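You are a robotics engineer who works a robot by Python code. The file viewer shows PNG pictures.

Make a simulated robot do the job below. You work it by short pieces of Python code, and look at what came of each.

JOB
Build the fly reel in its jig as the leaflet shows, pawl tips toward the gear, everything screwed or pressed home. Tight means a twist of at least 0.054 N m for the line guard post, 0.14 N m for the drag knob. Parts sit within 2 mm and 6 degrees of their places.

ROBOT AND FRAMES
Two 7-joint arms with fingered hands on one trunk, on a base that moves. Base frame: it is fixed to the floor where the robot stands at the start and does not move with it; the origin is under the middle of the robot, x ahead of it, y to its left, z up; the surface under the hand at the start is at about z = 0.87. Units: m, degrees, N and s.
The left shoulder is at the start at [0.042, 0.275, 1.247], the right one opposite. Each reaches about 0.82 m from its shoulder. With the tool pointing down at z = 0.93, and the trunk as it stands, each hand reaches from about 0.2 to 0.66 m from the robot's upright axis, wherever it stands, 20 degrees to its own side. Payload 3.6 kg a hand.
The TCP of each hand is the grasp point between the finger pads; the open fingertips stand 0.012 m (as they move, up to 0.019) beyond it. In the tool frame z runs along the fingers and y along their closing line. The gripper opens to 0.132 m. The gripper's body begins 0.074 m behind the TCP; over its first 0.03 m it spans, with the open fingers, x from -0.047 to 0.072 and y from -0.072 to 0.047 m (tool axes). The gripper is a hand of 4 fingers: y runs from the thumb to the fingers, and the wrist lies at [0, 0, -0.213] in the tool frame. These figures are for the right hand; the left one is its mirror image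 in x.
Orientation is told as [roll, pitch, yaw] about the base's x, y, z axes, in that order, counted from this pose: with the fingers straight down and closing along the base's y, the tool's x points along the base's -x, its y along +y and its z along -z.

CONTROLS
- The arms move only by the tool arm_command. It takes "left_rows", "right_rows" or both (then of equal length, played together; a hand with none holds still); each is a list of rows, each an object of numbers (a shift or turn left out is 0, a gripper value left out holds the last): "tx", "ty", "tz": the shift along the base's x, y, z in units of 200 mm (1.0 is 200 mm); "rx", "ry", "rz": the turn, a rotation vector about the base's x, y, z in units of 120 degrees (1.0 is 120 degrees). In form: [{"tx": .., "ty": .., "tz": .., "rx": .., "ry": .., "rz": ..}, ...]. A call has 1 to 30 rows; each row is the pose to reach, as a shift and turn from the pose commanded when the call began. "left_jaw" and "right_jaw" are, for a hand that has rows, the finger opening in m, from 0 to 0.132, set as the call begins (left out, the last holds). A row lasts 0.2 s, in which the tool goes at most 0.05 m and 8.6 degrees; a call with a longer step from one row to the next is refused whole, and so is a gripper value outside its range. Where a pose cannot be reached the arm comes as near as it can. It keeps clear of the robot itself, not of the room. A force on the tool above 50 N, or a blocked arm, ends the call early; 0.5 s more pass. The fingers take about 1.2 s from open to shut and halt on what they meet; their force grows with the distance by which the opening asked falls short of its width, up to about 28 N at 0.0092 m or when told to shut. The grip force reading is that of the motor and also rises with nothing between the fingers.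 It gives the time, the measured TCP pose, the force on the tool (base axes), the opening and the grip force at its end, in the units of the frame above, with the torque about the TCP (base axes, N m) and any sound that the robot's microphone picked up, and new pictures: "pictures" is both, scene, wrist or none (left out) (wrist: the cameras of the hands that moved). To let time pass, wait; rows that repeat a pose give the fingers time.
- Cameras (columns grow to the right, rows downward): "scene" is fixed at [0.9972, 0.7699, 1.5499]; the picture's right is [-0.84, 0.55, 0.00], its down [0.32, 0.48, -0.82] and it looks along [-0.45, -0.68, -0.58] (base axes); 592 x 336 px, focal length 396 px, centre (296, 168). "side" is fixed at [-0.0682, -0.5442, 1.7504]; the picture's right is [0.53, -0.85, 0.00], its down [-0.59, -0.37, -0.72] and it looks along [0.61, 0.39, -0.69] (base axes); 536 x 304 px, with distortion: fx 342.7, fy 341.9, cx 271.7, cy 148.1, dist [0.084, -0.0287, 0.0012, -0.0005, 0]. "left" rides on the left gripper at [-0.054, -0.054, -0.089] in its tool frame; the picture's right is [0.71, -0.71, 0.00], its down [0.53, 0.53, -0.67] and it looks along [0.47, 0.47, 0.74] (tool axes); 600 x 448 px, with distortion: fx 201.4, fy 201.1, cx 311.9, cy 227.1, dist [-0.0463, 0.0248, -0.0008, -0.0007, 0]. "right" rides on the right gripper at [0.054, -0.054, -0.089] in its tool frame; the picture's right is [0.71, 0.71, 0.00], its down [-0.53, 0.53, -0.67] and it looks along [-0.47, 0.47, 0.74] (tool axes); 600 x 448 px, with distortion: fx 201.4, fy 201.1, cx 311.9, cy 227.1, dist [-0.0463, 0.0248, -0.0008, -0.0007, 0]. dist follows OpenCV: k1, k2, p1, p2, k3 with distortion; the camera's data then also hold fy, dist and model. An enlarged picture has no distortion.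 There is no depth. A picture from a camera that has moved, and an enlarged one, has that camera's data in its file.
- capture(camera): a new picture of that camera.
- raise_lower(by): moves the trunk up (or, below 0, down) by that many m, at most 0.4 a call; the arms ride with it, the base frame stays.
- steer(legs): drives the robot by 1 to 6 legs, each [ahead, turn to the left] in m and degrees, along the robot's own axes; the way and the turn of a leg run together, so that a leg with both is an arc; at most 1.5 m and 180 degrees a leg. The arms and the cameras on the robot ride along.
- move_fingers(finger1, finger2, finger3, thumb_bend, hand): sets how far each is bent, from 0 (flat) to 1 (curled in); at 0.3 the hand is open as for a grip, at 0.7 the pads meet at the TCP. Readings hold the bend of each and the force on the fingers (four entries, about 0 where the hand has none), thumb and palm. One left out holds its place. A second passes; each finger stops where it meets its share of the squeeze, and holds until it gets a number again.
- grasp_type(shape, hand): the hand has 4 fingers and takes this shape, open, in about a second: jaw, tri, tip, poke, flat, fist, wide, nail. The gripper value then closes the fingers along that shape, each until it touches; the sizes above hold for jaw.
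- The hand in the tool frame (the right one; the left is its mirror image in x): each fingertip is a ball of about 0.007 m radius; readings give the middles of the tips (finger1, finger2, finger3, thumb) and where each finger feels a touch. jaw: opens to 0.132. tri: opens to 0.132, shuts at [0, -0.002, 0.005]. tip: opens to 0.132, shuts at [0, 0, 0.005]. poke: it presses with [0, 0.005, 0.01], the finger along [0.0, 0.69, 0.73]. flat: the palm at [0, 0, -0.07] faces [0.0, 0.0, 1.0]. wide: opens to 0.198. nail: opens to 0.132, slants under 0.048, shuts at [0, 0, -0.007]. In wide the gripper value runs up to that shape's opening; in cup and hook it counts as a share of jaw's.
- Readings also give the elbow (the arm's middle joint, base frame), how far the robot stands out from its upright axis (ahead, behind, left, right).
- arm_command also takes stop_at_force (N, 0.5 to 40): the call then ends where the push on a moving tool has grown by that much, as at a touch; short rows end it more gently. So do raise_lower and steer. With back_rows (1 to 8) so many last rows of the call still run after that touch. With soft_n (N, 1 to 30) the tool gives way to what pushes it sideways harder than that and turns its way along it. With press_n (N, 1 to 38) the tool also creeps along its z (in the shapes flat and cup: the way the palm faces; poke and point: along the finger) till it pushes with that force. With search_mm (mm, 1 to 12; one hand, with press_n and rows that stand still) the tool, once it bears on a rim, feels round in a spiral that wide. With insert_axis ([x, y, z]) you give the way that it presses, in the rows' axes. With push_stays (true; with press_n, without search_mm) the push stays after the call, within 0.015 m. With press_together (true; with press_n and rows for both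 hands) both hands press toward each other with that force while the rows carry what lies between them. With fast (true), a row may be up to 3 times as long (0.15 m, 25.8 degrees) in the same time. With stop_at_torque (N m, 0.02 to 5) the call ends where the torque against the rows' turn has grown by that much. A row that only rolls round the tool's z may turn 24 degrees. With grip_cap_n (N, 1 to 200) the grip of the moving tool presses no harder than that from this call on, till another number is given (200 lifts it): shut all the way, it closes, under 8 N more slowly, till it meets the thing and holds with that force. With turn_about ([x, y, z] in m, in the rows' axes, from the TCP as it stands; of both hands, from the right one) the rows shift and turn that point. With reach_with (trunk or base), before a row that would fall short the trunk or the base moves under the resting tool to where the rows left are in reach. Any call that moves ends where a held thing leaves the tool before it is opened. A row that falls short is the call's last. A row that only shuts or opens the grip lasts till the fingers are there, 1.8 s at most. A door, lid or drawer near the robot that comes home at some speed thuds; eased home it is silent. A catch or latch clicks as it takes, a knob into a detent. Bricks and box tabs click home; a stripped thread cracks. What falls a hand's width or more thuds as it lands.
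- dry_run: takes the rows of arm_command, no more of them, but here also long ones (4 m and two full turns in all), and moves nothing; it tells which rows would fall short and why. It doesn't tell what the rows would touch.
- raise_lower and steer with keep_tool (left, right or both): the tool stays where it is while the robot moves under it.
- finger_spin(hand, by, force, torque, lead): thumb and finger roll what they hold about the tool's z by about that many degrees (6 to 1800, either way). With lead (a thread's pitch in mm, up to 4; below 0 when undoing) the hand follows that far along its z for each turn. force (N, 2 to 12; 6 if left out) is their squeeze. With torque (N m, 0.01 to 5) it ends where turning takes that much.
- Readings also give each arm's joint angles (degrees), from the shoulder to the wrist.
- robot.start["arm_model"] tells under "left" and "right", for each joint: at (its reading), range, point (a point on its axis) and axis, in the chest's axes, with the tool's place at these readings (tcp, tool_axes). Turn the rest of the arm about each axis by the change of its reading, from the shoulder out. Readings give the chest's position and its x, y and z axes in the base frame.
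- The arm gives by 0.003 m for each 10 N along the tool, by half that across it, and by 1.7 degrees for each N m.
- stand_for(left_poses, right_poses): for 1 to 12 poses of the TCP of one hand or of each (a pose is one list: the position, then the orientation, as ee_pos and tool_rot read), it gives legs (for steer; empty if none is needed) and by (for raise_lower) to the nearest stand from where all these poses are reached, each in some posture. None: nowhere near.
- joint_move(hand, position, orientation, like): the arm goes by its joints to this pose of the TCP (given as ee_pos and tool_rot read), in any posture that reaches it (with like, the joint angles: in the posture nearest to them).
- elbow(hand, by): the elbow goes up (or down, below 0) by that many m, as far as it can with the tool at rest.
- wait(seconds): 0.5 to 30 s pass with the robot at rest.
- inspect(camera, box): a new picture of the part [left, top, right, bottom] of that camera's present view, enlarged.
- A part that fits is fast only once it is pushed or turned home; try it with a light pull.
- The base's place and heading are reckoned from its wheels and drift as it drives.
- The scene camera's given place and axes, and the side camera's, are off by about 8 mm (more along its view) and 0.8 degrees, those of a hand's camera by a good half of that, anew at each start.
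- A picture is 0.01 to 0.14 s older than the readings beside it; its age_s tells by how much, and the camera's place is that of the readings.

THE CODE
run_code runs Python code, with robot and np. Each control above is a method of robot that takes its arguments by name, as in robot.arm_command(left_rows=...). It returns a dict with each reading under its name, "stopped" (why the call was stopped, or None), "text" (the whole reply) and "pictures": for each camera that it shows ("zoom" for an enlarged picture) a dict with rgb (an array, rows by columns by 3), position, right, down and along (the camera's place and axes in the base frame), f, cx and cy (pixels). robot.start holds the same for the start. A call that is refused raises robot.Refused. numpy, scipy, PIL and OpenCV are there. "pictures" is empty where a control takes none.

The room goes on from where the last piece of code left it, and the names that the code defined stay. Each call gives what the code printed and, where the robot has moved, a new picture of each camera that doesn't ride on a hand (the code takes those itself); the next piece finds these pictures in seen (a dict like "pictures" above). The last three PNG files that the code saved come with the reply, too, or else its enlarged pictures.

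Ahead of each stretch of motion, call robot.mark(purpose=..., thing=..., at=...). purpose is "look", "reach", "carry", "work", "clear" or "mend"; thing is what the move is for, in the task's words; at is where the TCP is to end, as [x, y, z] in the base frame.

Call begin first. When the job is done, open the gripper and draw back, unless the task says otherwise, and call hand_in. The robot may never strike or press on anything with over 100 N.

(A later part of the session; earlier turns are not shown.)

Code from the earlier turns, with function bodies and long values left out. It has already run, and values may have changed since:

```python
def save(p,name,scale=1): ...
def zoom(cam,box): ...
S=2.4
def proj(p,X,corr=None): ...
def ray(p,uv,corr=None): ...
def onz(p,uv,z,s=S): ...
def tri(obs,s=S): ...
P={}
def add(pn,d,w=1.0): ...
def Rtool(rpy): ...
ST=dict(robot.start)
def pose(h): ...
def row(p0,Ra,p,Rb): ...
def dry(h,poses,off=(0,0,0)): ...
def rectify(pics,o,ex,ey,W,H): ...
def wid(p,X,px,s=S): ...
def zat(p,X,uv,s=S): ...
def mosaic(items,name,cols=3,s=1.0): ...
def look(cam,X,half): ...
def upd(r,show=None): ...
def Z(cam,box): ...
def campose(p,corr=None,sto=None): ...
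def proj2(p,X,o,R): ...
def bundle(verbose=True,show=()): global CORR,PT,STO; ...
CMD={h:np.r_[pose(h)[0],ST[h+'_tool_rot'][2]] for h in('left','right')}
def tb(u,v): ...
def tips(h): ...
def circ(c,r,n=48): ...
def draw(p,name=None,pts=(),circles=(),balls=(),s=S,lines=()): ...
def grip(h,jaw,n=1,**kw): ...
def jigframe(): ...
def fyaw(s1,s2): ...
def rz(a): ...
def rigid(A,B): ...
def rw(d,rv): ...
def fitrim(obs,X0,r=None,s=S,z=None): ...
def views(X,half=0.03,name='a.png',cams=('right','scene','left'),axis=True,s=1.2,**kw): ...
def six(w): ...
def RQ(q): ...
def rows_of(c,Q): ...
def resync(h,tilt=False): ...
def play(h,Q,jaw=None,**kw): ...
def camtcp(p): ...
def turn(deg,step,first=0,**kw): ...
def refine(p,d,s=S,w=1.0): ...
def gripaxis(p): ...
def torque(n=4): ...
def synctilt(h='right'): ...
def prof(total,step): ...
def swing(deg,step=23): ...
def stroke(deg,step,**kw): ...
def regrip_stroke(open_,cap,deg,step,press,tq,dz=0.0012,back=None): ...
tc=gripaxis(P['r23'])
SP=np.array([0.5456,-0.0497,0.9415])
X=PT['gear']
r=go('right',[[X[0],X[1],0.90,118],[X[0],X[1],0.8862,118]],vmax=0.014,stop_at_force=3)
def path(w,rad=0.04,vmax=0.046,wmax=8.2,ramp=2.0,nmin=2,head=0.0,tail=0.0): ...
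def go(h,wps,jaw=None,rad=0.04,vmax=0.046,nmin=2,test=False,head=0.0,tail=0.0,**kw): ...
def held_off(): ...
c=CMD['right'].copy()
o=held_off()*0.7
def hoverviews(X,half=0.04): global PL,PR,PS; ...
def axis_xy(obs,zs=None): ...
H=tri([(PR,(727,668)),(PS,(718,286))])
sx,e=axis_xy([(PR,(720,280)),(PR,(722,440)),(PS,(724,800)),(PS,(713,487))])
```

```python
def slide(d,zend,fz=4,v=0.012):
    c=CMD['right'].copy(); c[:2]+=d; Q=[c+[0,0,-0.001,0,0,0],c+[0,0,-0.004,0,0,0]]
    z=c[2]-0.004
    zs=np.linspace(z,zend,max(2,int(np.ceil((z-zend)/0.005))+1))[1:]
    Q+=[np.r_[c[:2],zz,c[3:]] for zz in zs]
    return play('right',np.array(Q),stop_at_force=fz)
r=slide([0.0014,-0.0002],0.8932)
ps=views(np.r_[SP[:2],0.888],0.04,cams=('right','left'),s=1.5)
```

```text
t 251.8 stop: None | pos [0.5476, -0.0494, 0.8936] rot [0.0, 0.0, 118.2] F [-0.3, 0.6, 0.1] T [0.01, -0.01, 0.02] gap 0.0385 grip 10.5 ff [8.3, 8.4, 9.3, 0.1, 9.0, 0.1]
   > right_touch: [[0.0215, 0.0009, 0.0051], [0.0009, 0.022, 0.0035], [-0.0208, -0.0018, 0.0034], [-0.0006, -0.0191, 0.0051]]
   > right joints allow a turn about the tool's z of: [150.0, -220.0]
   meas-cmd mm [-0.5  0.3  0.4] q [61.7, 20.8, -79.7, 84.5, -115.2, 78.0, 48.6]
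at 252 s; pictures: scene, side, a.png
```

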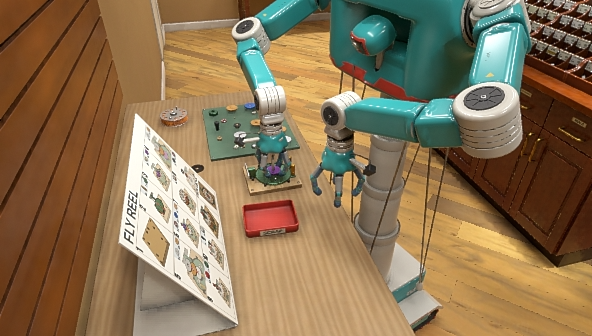

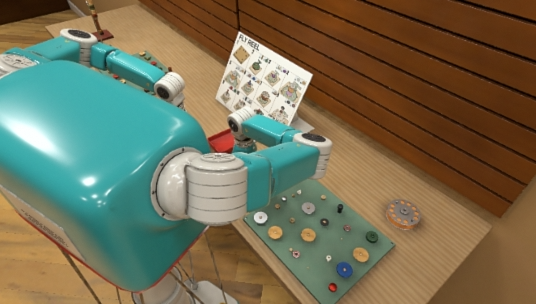

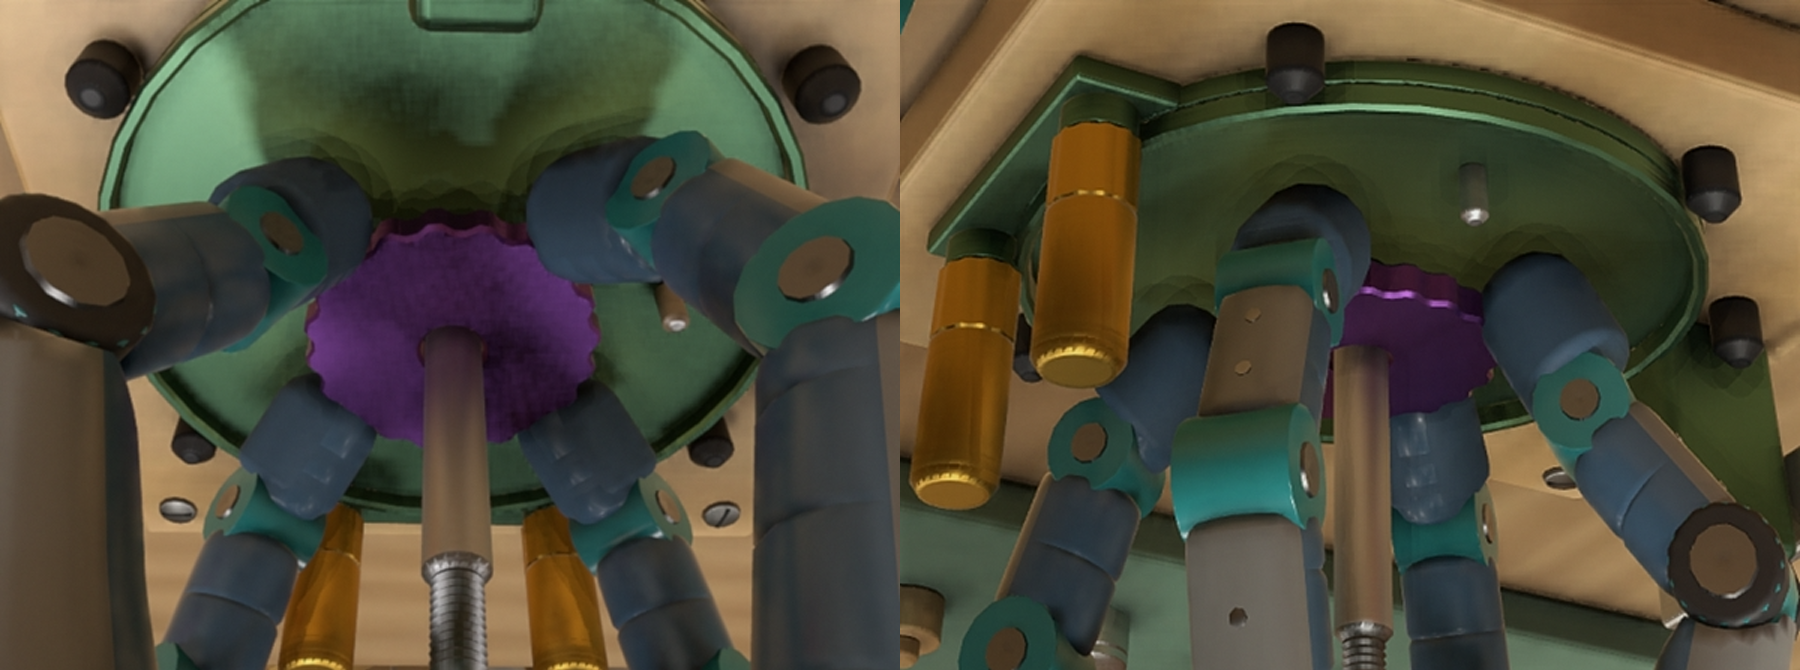

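```python
c=CMD['right'].copy()
r=play('right',np.array([c+[0,0,-0.0012*i,0,0,0] for i in range(1,5)]),stop_at_force=2.5)
ZT=ST['right_ee_pos'][2]
robot.mark(purpose='clear',thing='gear',at=[float(SP[0]),float(SP[1]),0.965])
grip('right',0.05,grip_cap_n=200)
ps=views(np.r_[SP[:2],0.888],0.04,cams=('right','left'),s=1.5)
```

```text
t 253.1 stop: stopped in row 4 (right hand): the force on the tool changed by as much as was asked; the commanded pose now lies on the row's line, as far along as the tool got | pos [0.5467, -0.0491, 0.891] rot [0.0, 0.1, 118.2] F [-0.2, 0.8, 1.9] T [0.0, -0.07, 0.02] gap 0.0372 grip 9.4 ff [11.1, 8.5, 8.8, 0.0, 8.7, 0.0]
   > right_touch: [[0.0211, -0.0002, 0.0068], [0.001, 0.0219, 0.0056], [-0.021, -0.0018, 0.0049], [-0.0009, -0.019, 0.005]]
   > right joints allow a turn about the tool's z of: [150.0, -220.0]
   > stopped in row 4 (right hand): the force on the tool changed by as much as was asked; the commanded pose now lies on the row's line, as far along as the tool got
   meas-cmd mm [0. 0. 0.] q [61.5, 20.6, -79.9, 84.1, -115.5, 77.7, 48.5]
t 254.6 stop: None | pos [0.5471, -0.0494, 0.8895] rot [0.1, 0.0, 118.1] F [0.3, 0.1, -0.2] T [-0.04, -0.03, 0.0] gap 0.0467 grip 0.2 ff [0.3, 0.0, 0.5, 0.0, 0.1, 0.0]
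   > left_mean force: [-0.05, 0.19, -0.04]
   > right_mean force: [0.56, -0.01, 1.8]
   > right_touch: [[0.0214, 0.0009, 0.0073], -, [-0.0211, -0.0012, 0.0069], -]
   > right joints allow a turn about the tool's z of: [150.0, -220.0]
   tips mm [[26.3, -0.4, 4.0], [-0.3, 28.0, 4.1], [-26.6, 0.3, 4.6], [-0.2, -26.8, 3.8]]
at 255 s; pictures: scene, side, a.png
```

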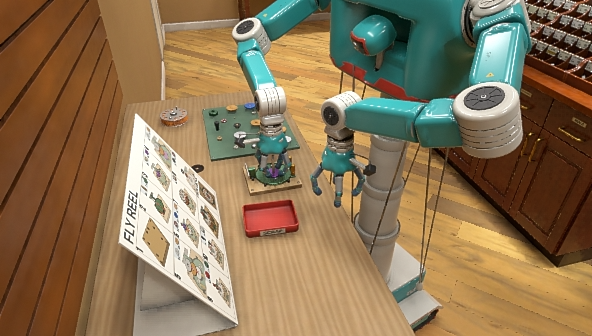

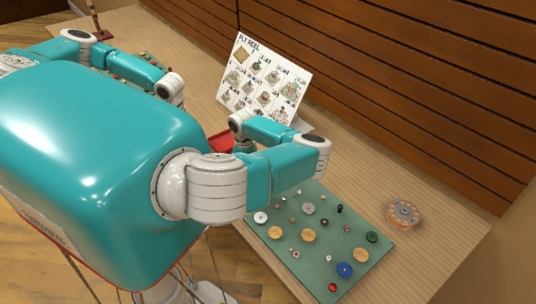

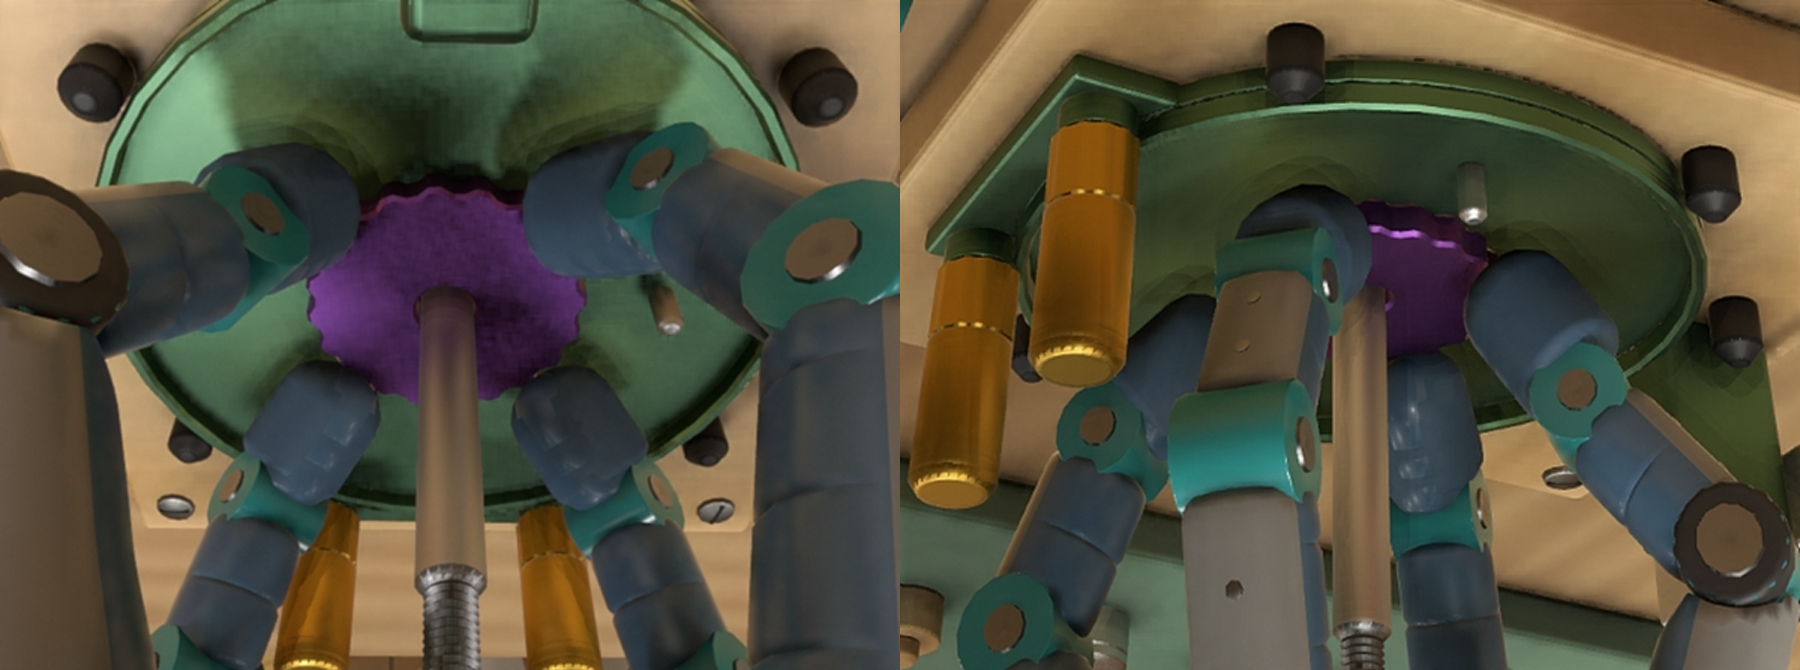

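```python
CMD['right']=six([0.5473,-0.0495,0.8897,118]); c=CMD['right'].copy()
go('right',[[c[0]-0.001,c[1],0.90,118],[c[0]-0.001,c[1],0.972,118]],head=0.004)
print(ST['right_fingertips'])
def plan_view(p,c,half,px=400):
    "top-down view of the plane z=c[2]: x to the right, y up"
    return rectify([p],np.array(c)+[-half,half,0],np.array([2*half,0,0]),np.array([0,-2*half,0]),px,px)
ims=[plan_view(look(cam,PT[k],0.02),PT[k],0.02) for k in('pawl2','pawl1') for cam in('scene','side')]
ims+=[plan_view(P['r19'],PT['pawl2'],0.02),plan_view(P['r_mat'],PT['pawl1'],0.02)]
mosaic(ims,'a.png',4)
print(PT['pawl2'],PT['pawl1'])
ps=views(np.r_[SP[:2],0.888],0.04,cams=('right','left'),s=1.5,name='b.png')
```

```text
t 256.5 stop: None | pos [0.5466, -0.0481, 0.9735] rot [0.0, 0.0, 118.1] F [0.0, 0.2, 0.0] T [0.0, 0.0, -0.01] gap 0.0508 grip 0.1 ff [0.0, 0.1, 0.0, 0.0, 0.0, 0.0]
   > right joints allow a turn about the tool's z of: [140.0, -220.0]
   meas-cmd mm [0.3 1.4 1.5] q [67.6, 25.0, -74.8, 93.7, -109.1, 85.6, 52.6]
[[0.0321, -0.0006, 0.0049], [-0.0001, 0.0325, 0.0051], [-0.0317, 0.0001, 0.0051], [0.0, -0.0327, 0.0067]]
[ 0.5695 -0.2435  0.8766] [ 0.4133 -0.4229  0.8768]
at 256 s; pictures: scene, side, a.png, b.png
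```

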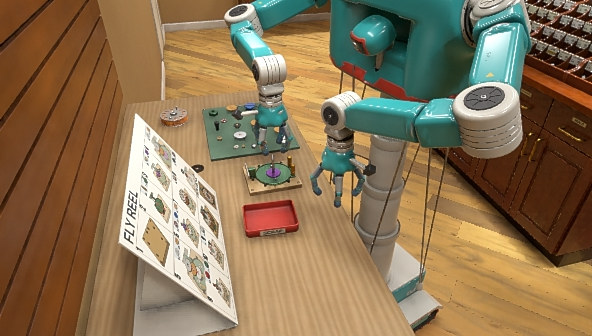

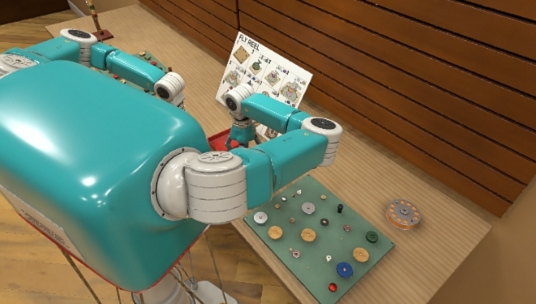

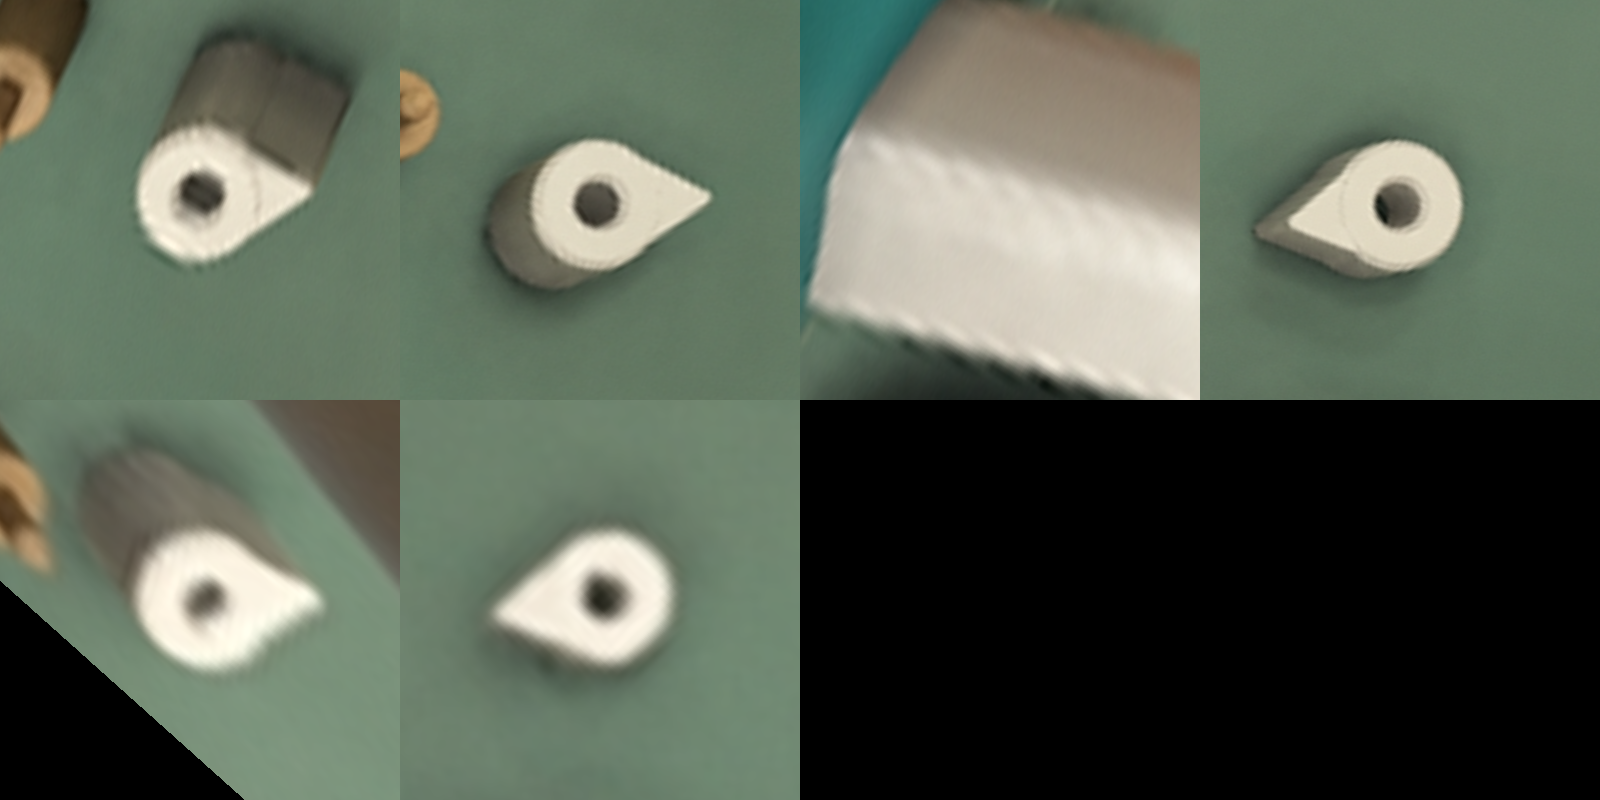

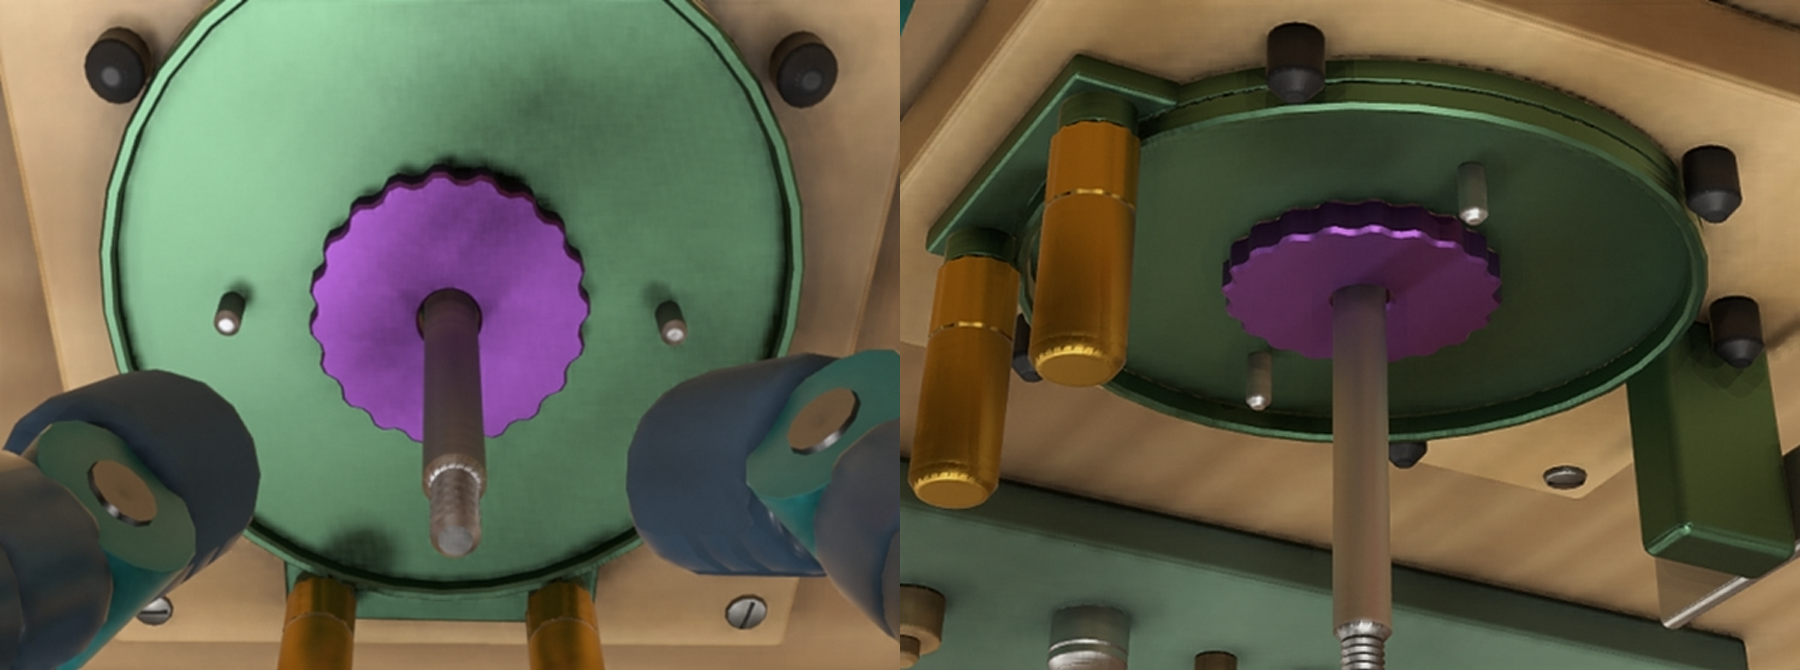

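```python
X=PT['pawl2']
robot.mark(purpose='reach',thing='pawl',at=[float(X[0]),float(X[1]),0.877])
upd(robot.grasp_type(shape='nail',hand='right'),'right'); print(ST['right_fingertips'])
CMD['right'][:3]+=[0,0.0005,0.0005]
go('right',[[X[0],X[1],0.965,168.5],[X[0],X[1],0.905,168.5]],rad=0.04,jaw=0.024,tail=0.004)
print(ST['right_fingertips'])
PR=look('right',X+[0,0,0.008],0.075); draw(PR,'a.png',pts=[PT[k] for k in('pawl2','cw','steel2','mB','gear','black','cork2')],balls=tips('right'))
PS=look('scene',X+[0,0,0.025],0.055); draw(PS,'b.png',balls=tips('right'),pts=[X])
PL=look('left',X+[0,0,0.015],0.05); draw(PL,'c.png',balls=tips('right'),pts=[X]);
```

```text
t 257.4 stop: None | pos [0.5464, -0.048, 0.9731] rot [0.0, 0.0, 118.1] F [0.0, 0.2, -1.0] T [0.0, -0.02, 0.01] gap 0.1264 grip 0.0 ff [0.0, 0.0, 0.0, 0.1, 0.0, 0.0]
[[0.0888, -0.0003, -0.0042], [-0.0006, 0.0711, 0.0061], [-0.089, -0.0001, -0.0044], [-0.0003, -0.0718, 0.0057]]
t 260.3 stop: None | pos [0.5707, -0.2447, 0.9059] rot [-0.1, 0.0, 168.5] F [0.4, -0.8, 0.0] T [0.01, -0.01, 0.0] gap 0.0242 grip 0.2 ff [0.1, 0.1, 0.0, 0.1, 0.0, 0.0]
   > right joints allow a turn about the tool's z of: [230.0, -160.0]
   meas-cmd mm [ 1.2 -1.2  0.9] q [58.3, 50.7, -80.6, 97.2, -108.9, 69.5, -17.6]
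[[0.095, 0.0007, -0.0097], [0.0001, 0.0178, -0.0071], [-0.0947, 0.0, -0.0087], [-0.0001, -0.0189, -0.007]]
at 260 s; pictures: scene, side, a.png, b.png, c.png
```

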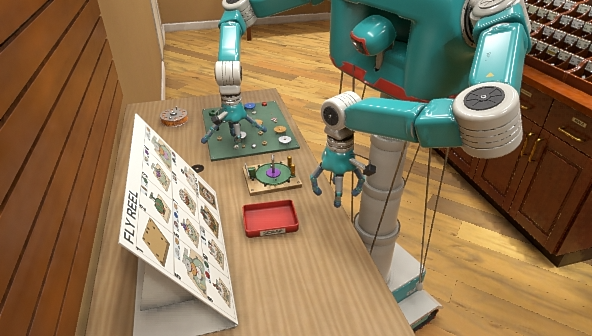

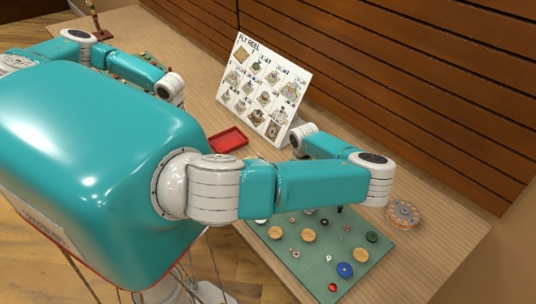

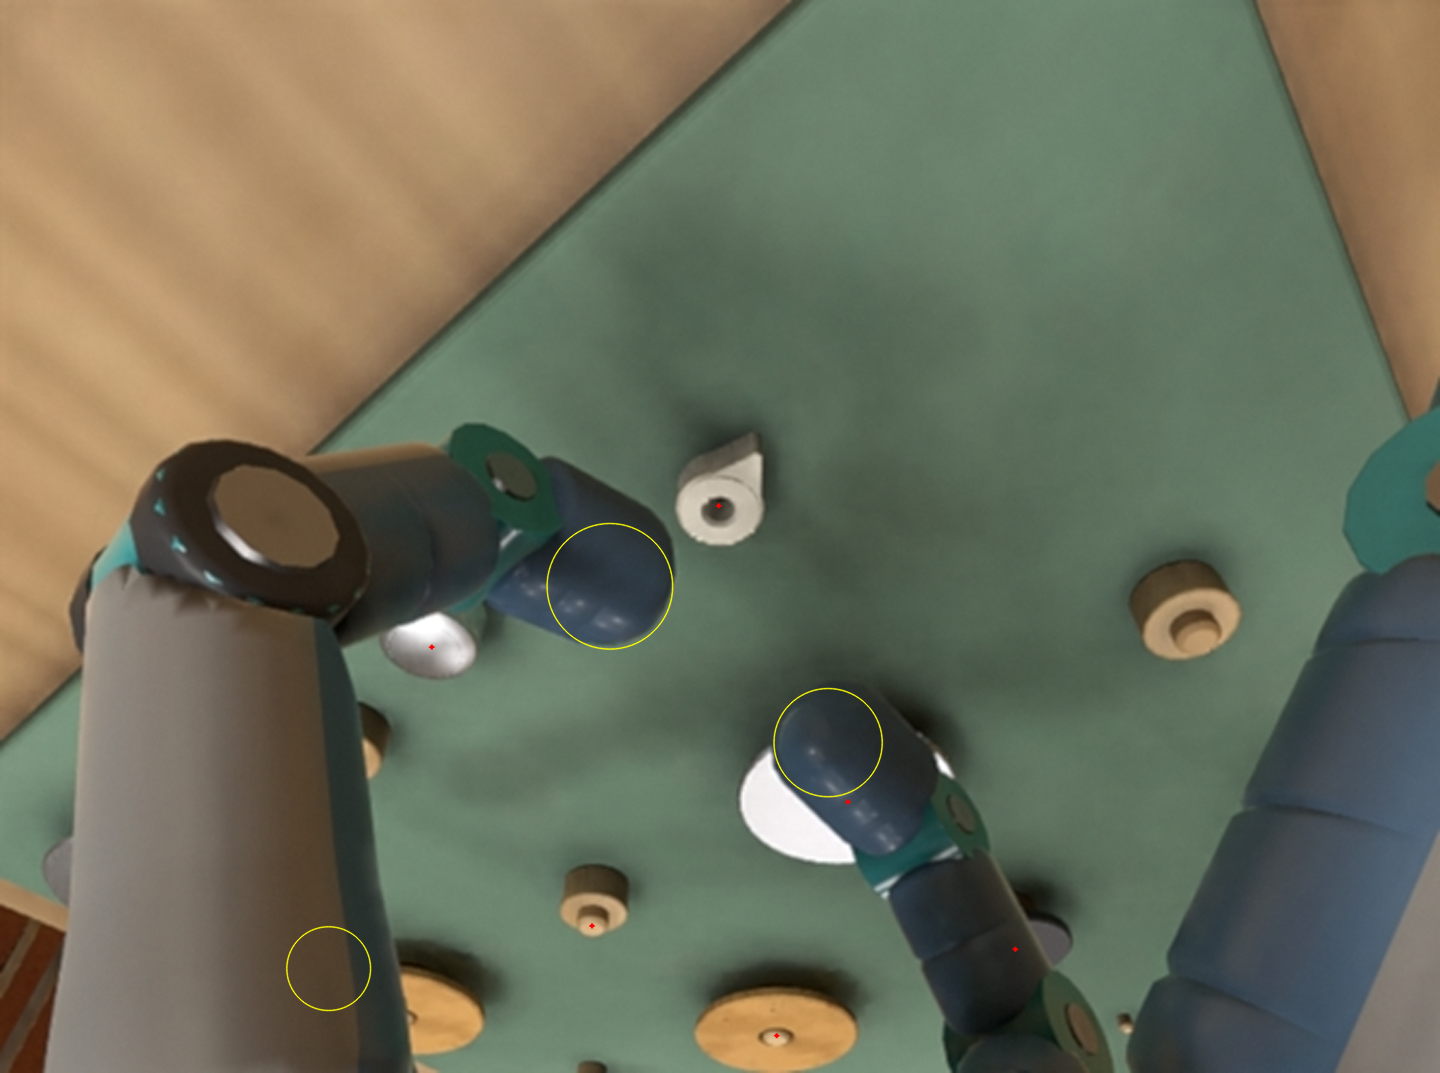

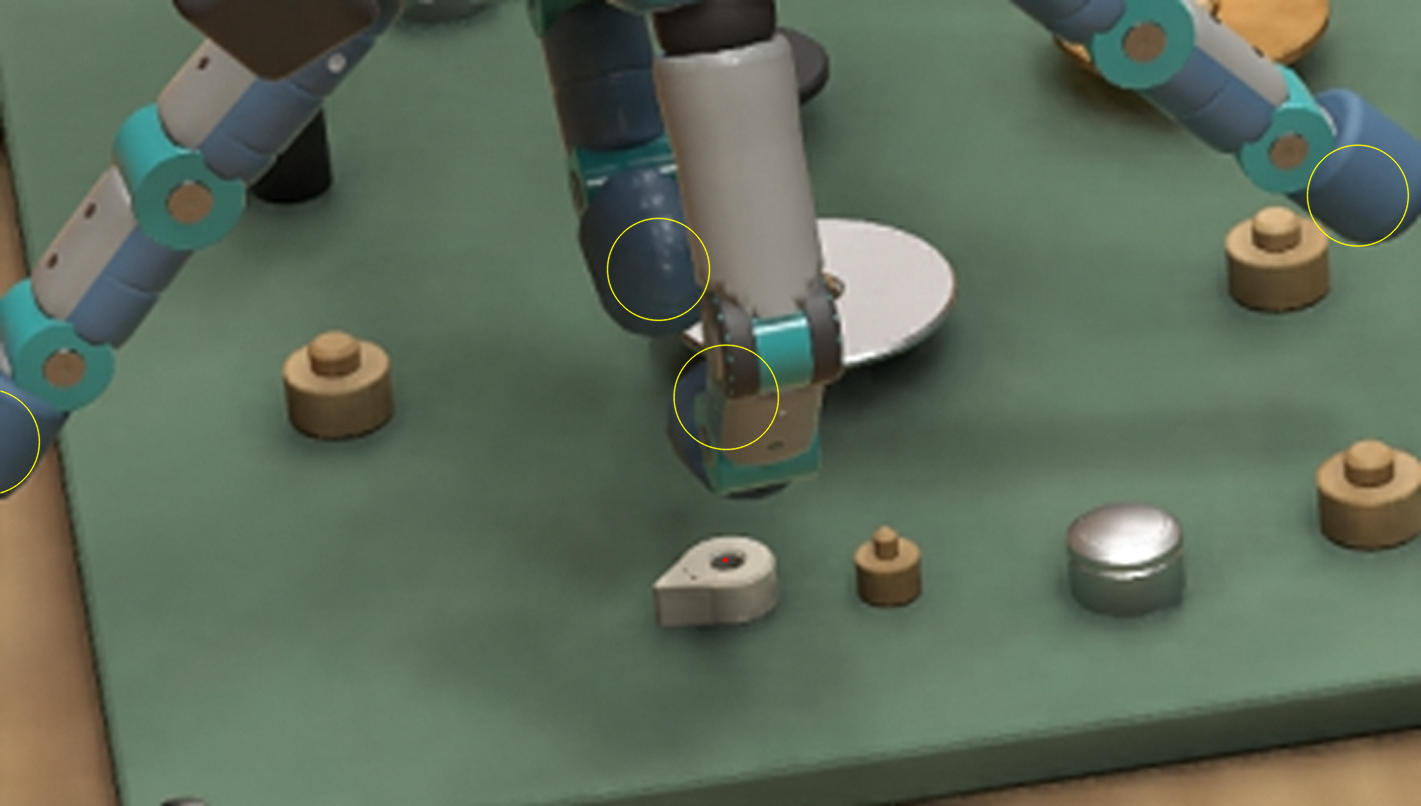

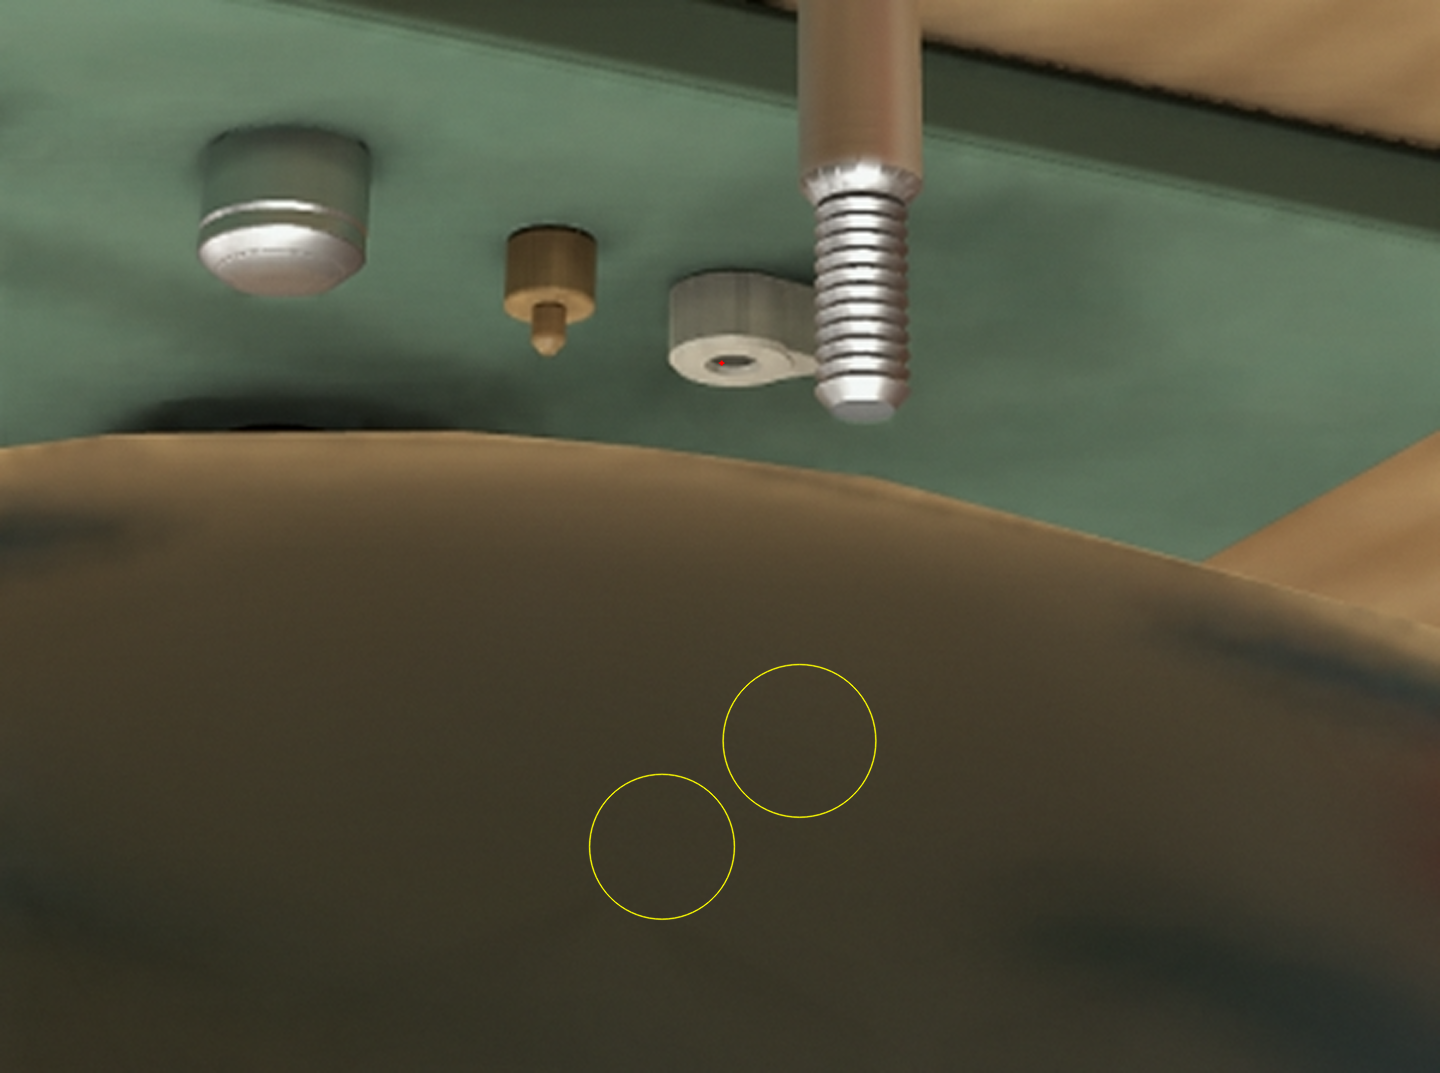

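```python
refine(PR,dict(gear=(592,925),cork2=(777,1038),pawl2=(719,510)))
PEGS={n:onz(PS,uv,0.8815) for n,uv in dict(a=(335,345),b=(885,535),c=(1369,454),d=(1275,220)).items()}; print(PEGS)
upd(robot.grasp_type(shape='tip',hand='right'),'right')
go('right',[[X[0],X[1],0.905,198.5]],jaw=0.024,nmin=8)
print(ST['right_fingertips'])
PR=look('right',X+[0,0,0.008],0.075); draw(PR,'a.png',pts=[PT[k] for k in('pawl2','cw','steel2','mB','gear','black','cork2')],balls=tips('right'))
PS=look('scene',X+[0,0,0.015],0.04); draw(PS,'b.png',balls=tips('right'),pts=[X]);
```

```text
refine [ 0.4   0.28 -0.11] [ 0.01 -0.    0.  ] res {'gear': 1.9, 'cork2': 0.7, 'pawl2': 0.6}
{'a': array([ 0.594 , -0.3186,  0.8815]), 'b': array([ 0.5513, -0.2303,  0.8815]), 'c': array([ 0.4848, -0.2132,  0.8815]), 'd': array([ 0.4644, -0.2781,  0.8815])}
t 261.2 stop: None | pos [0.5707, -0.2445, 0.9061] rot [-0.2, 0.0, 168.5] F [0.0, -0.5, 0.0] T [-0.01, 0.01, -0.01] gap 0.1283 grip 0.1 ff [0.0, 0.1, 0.0, 0.0, 0.0, 0.0]
t 263.3 stop: None | pos [0.5707, -0.2449, 0.9055] rot [0.2, 0.3, -161.6] F [0.6, -0.6, 0.5] T [0.04, -0.01, -0.03] gap 0.0299 grip 8.5 ff [0.0, 0.1, 0.0, 0.1, 0.0, 0.0]
   > right joints allow a turn about the tool's z of: [260.0, -130.0]
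   meas-cmd mm [ 1.2 -1.4  0.5] q [60.5, 50.9, -83.7, 97.3, -107.9, 67.6, -46.7]
[[0.0961, 0.0001, -0.009], [0.0002, 0.016, 0.0042], [-0.0934, 0.0007, -0.0063], [0.0008, -0.0222, 0.0035]]
at 263 s; pictures: scene, side, a.png, b.png
```

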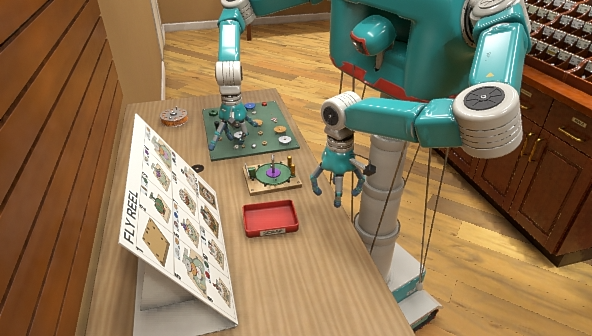

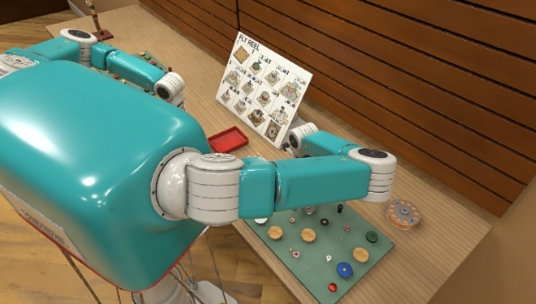

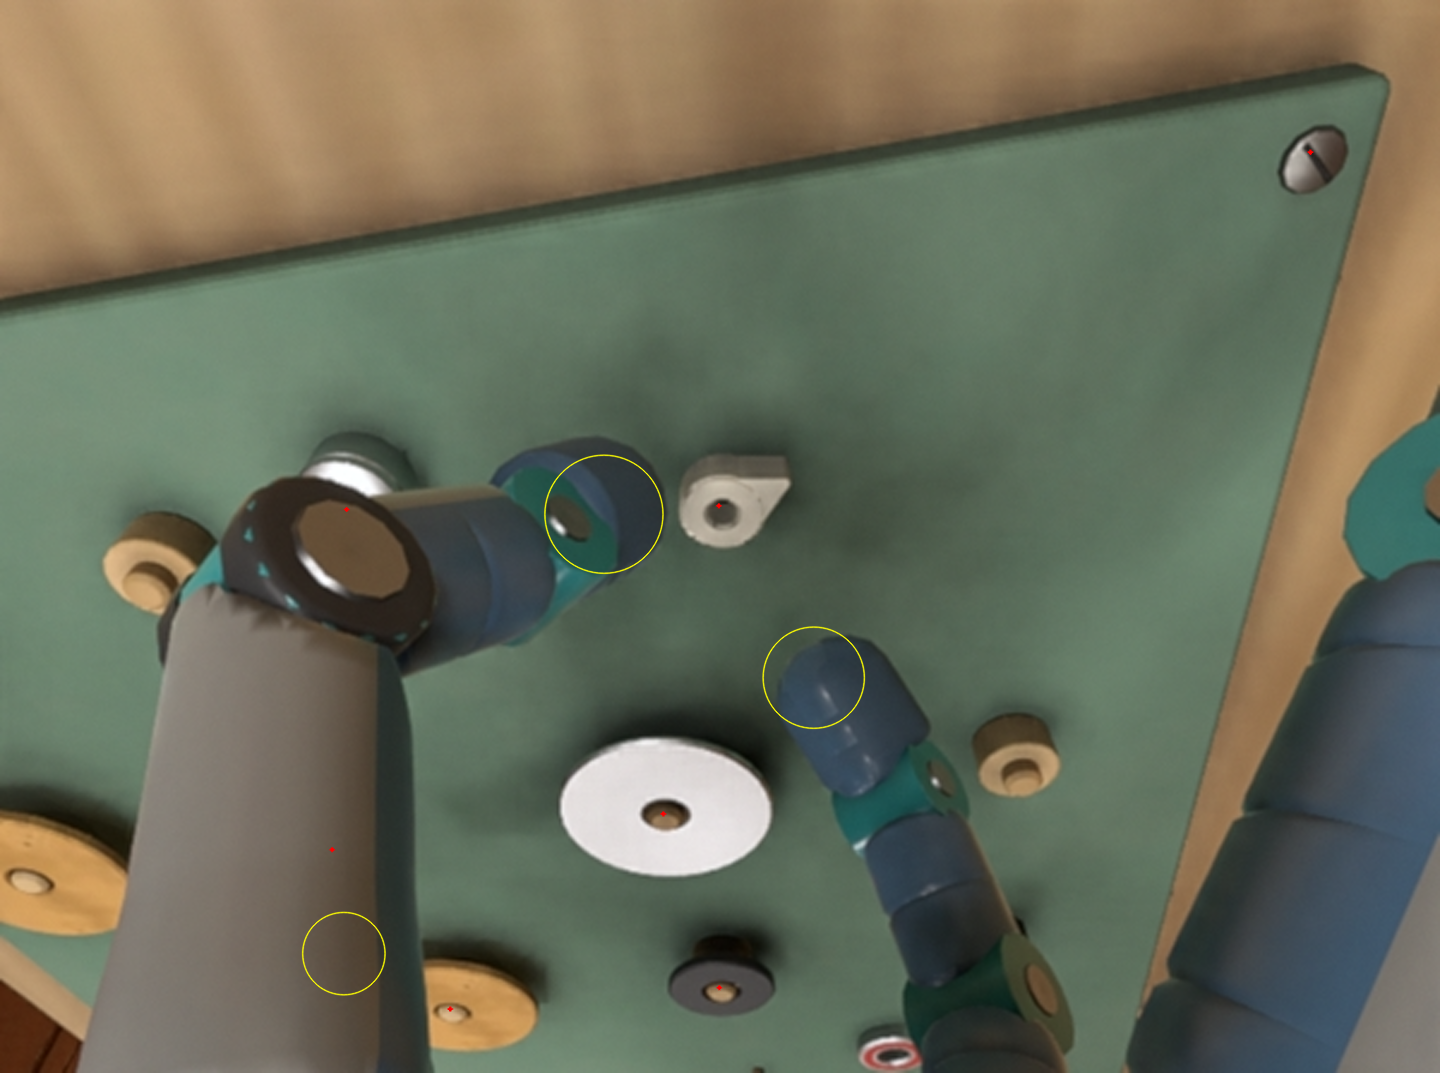

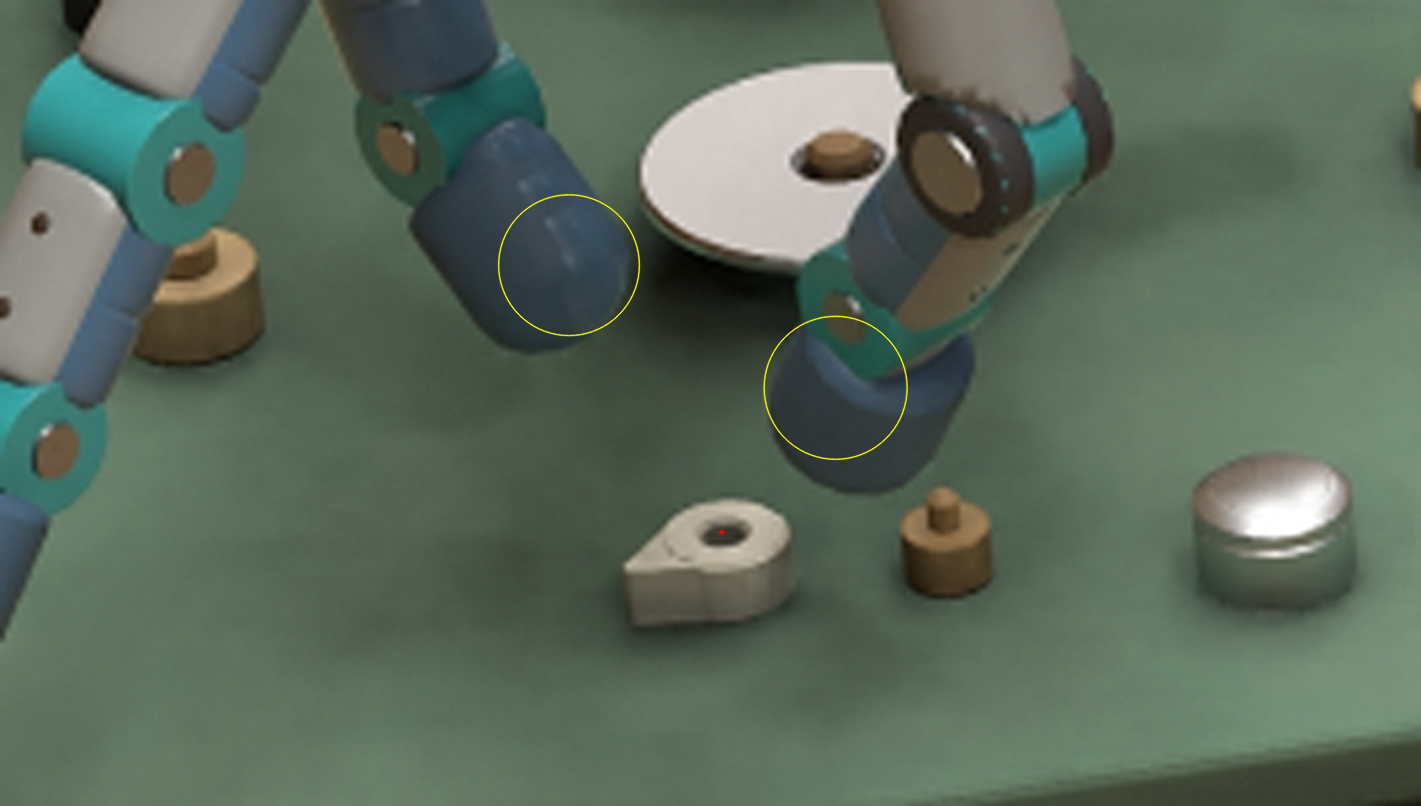

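```python
P['r24']=PR;P['sc24']=PS
add('r24',dict(mB=(1313,160),steel2=(665,817),black=(721,993),cork2=(452,1013),cork1=(30,881),pawl2=(721,513)))
add('sc24',dict(pawl2=(724,533)),0.5)
bundle(False); X=PT['pawl2']; tc=gripaxis(PR); print(X,tc,pose('right')[0],CMD['right'])
d=X[:2]-(2*tc[:2]+pose('right')[0][:2])/3; print(d)
c=CMD['right'].copy(); c[:2]+=d
go('right',[np.r_[c[:2],0.8985,c[3]],np.r_[c[:2],0.8935,c[3]]],vmax=0.005)
print(ST['right_fingertips'])
t=np.array(ST['right_fingertips']); assert abs(t[1,1]+t[3,1])<0.003 and t[1,1]>0.015
c=CMD['right'].copy()
r=play('right',np.array([c+[0,0,-dz,0,0,0] for dz in(.003,.006,.008,.0095,.011,.012,.013)]),stop_at_force=2.5)
print(ST['right_fingertips'])
PR=look('right',X,0.035); draw(PR,'a.png',balls=tips('right'),pts=[X])
PS=look('scene',X+[0,0,0.003],0.03); draw(PS,'b.png',balls=tips('right'),pts=[X]);
```

```text
[ 0.5694 -0.2437  0.8765] [ 0.5711 -0.245   0.9051] [ 0.5707 -0.2449  0.9055] [  0.5695  -0.2435   0.905  198.5      0.       0.    ]
[-0.0015  0.0013]
t 264.6 stop: None | pos [0.5696, -0.2433, 0.8924] rot [0.2, 0.3, -161.7] F [-0.1, 0.4, 0.3] T [-0.03, 0.01, -0.02] gap 0.0243 grip 0.0 ff [0.0, 0.0, 0.1, 0.0, 0.0, 0.0]
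   > right joints allow a turn about the tool's z of: [260.0, -130.0]
   meas-cmd mm [ 1.6 -1.1 -1.1] q [59.5, 49.8, -84.2, 96.1, -109.0, 66.6, -46.6]
[[0.0961, 0.0001, -0.009], [0.0002, 0.0181, 0.0052], [-0.0915, -0.001, -0.0049], [0.0004, -0.02, 0.0045]]
t 266.8 stop: stopped in row 7 (right hand): the force on the tool changed by as much as was asked; the commanded pose now lies on the row's line, as far along as the tool got | pos [0.5687, -0.243, 0.8824] rot [0.2, 0.3, -161.7] F [-1.0, 0.5, 2.2] T [0.04, -0.01, -0.03] gap 0.0252 grip 0.1 ff [0.0, 0.9, 0.0, 0.1, 1.3, 0.1]
   > right_touch: [-, [-0.0012, 0.0167, 0.0131], -, [-0.002, -0.0197, 0.012]]
   > right joints allow a turn about the tool's z of: [260.0, -130.0]
   > stopped in row 7 (right hand): the force on the tool changed by as much as was asked; the commanded pose now lies on the row's line, as far along as the tool got
   meas-cmd mm [0. 0. 0.] q [58.6, 48.9, -84.6, 94.8, -109.8, 65.8, -46.8]
[[0.0961, 0.0001, -0.009], [0.0, 0.0198, 0.0048], [-0.0888, 0.0003, -0.0042], [0.0003, -0.0185, 0.0045]]
at 267 s; pictures: scene, side, a.png, b.png
```

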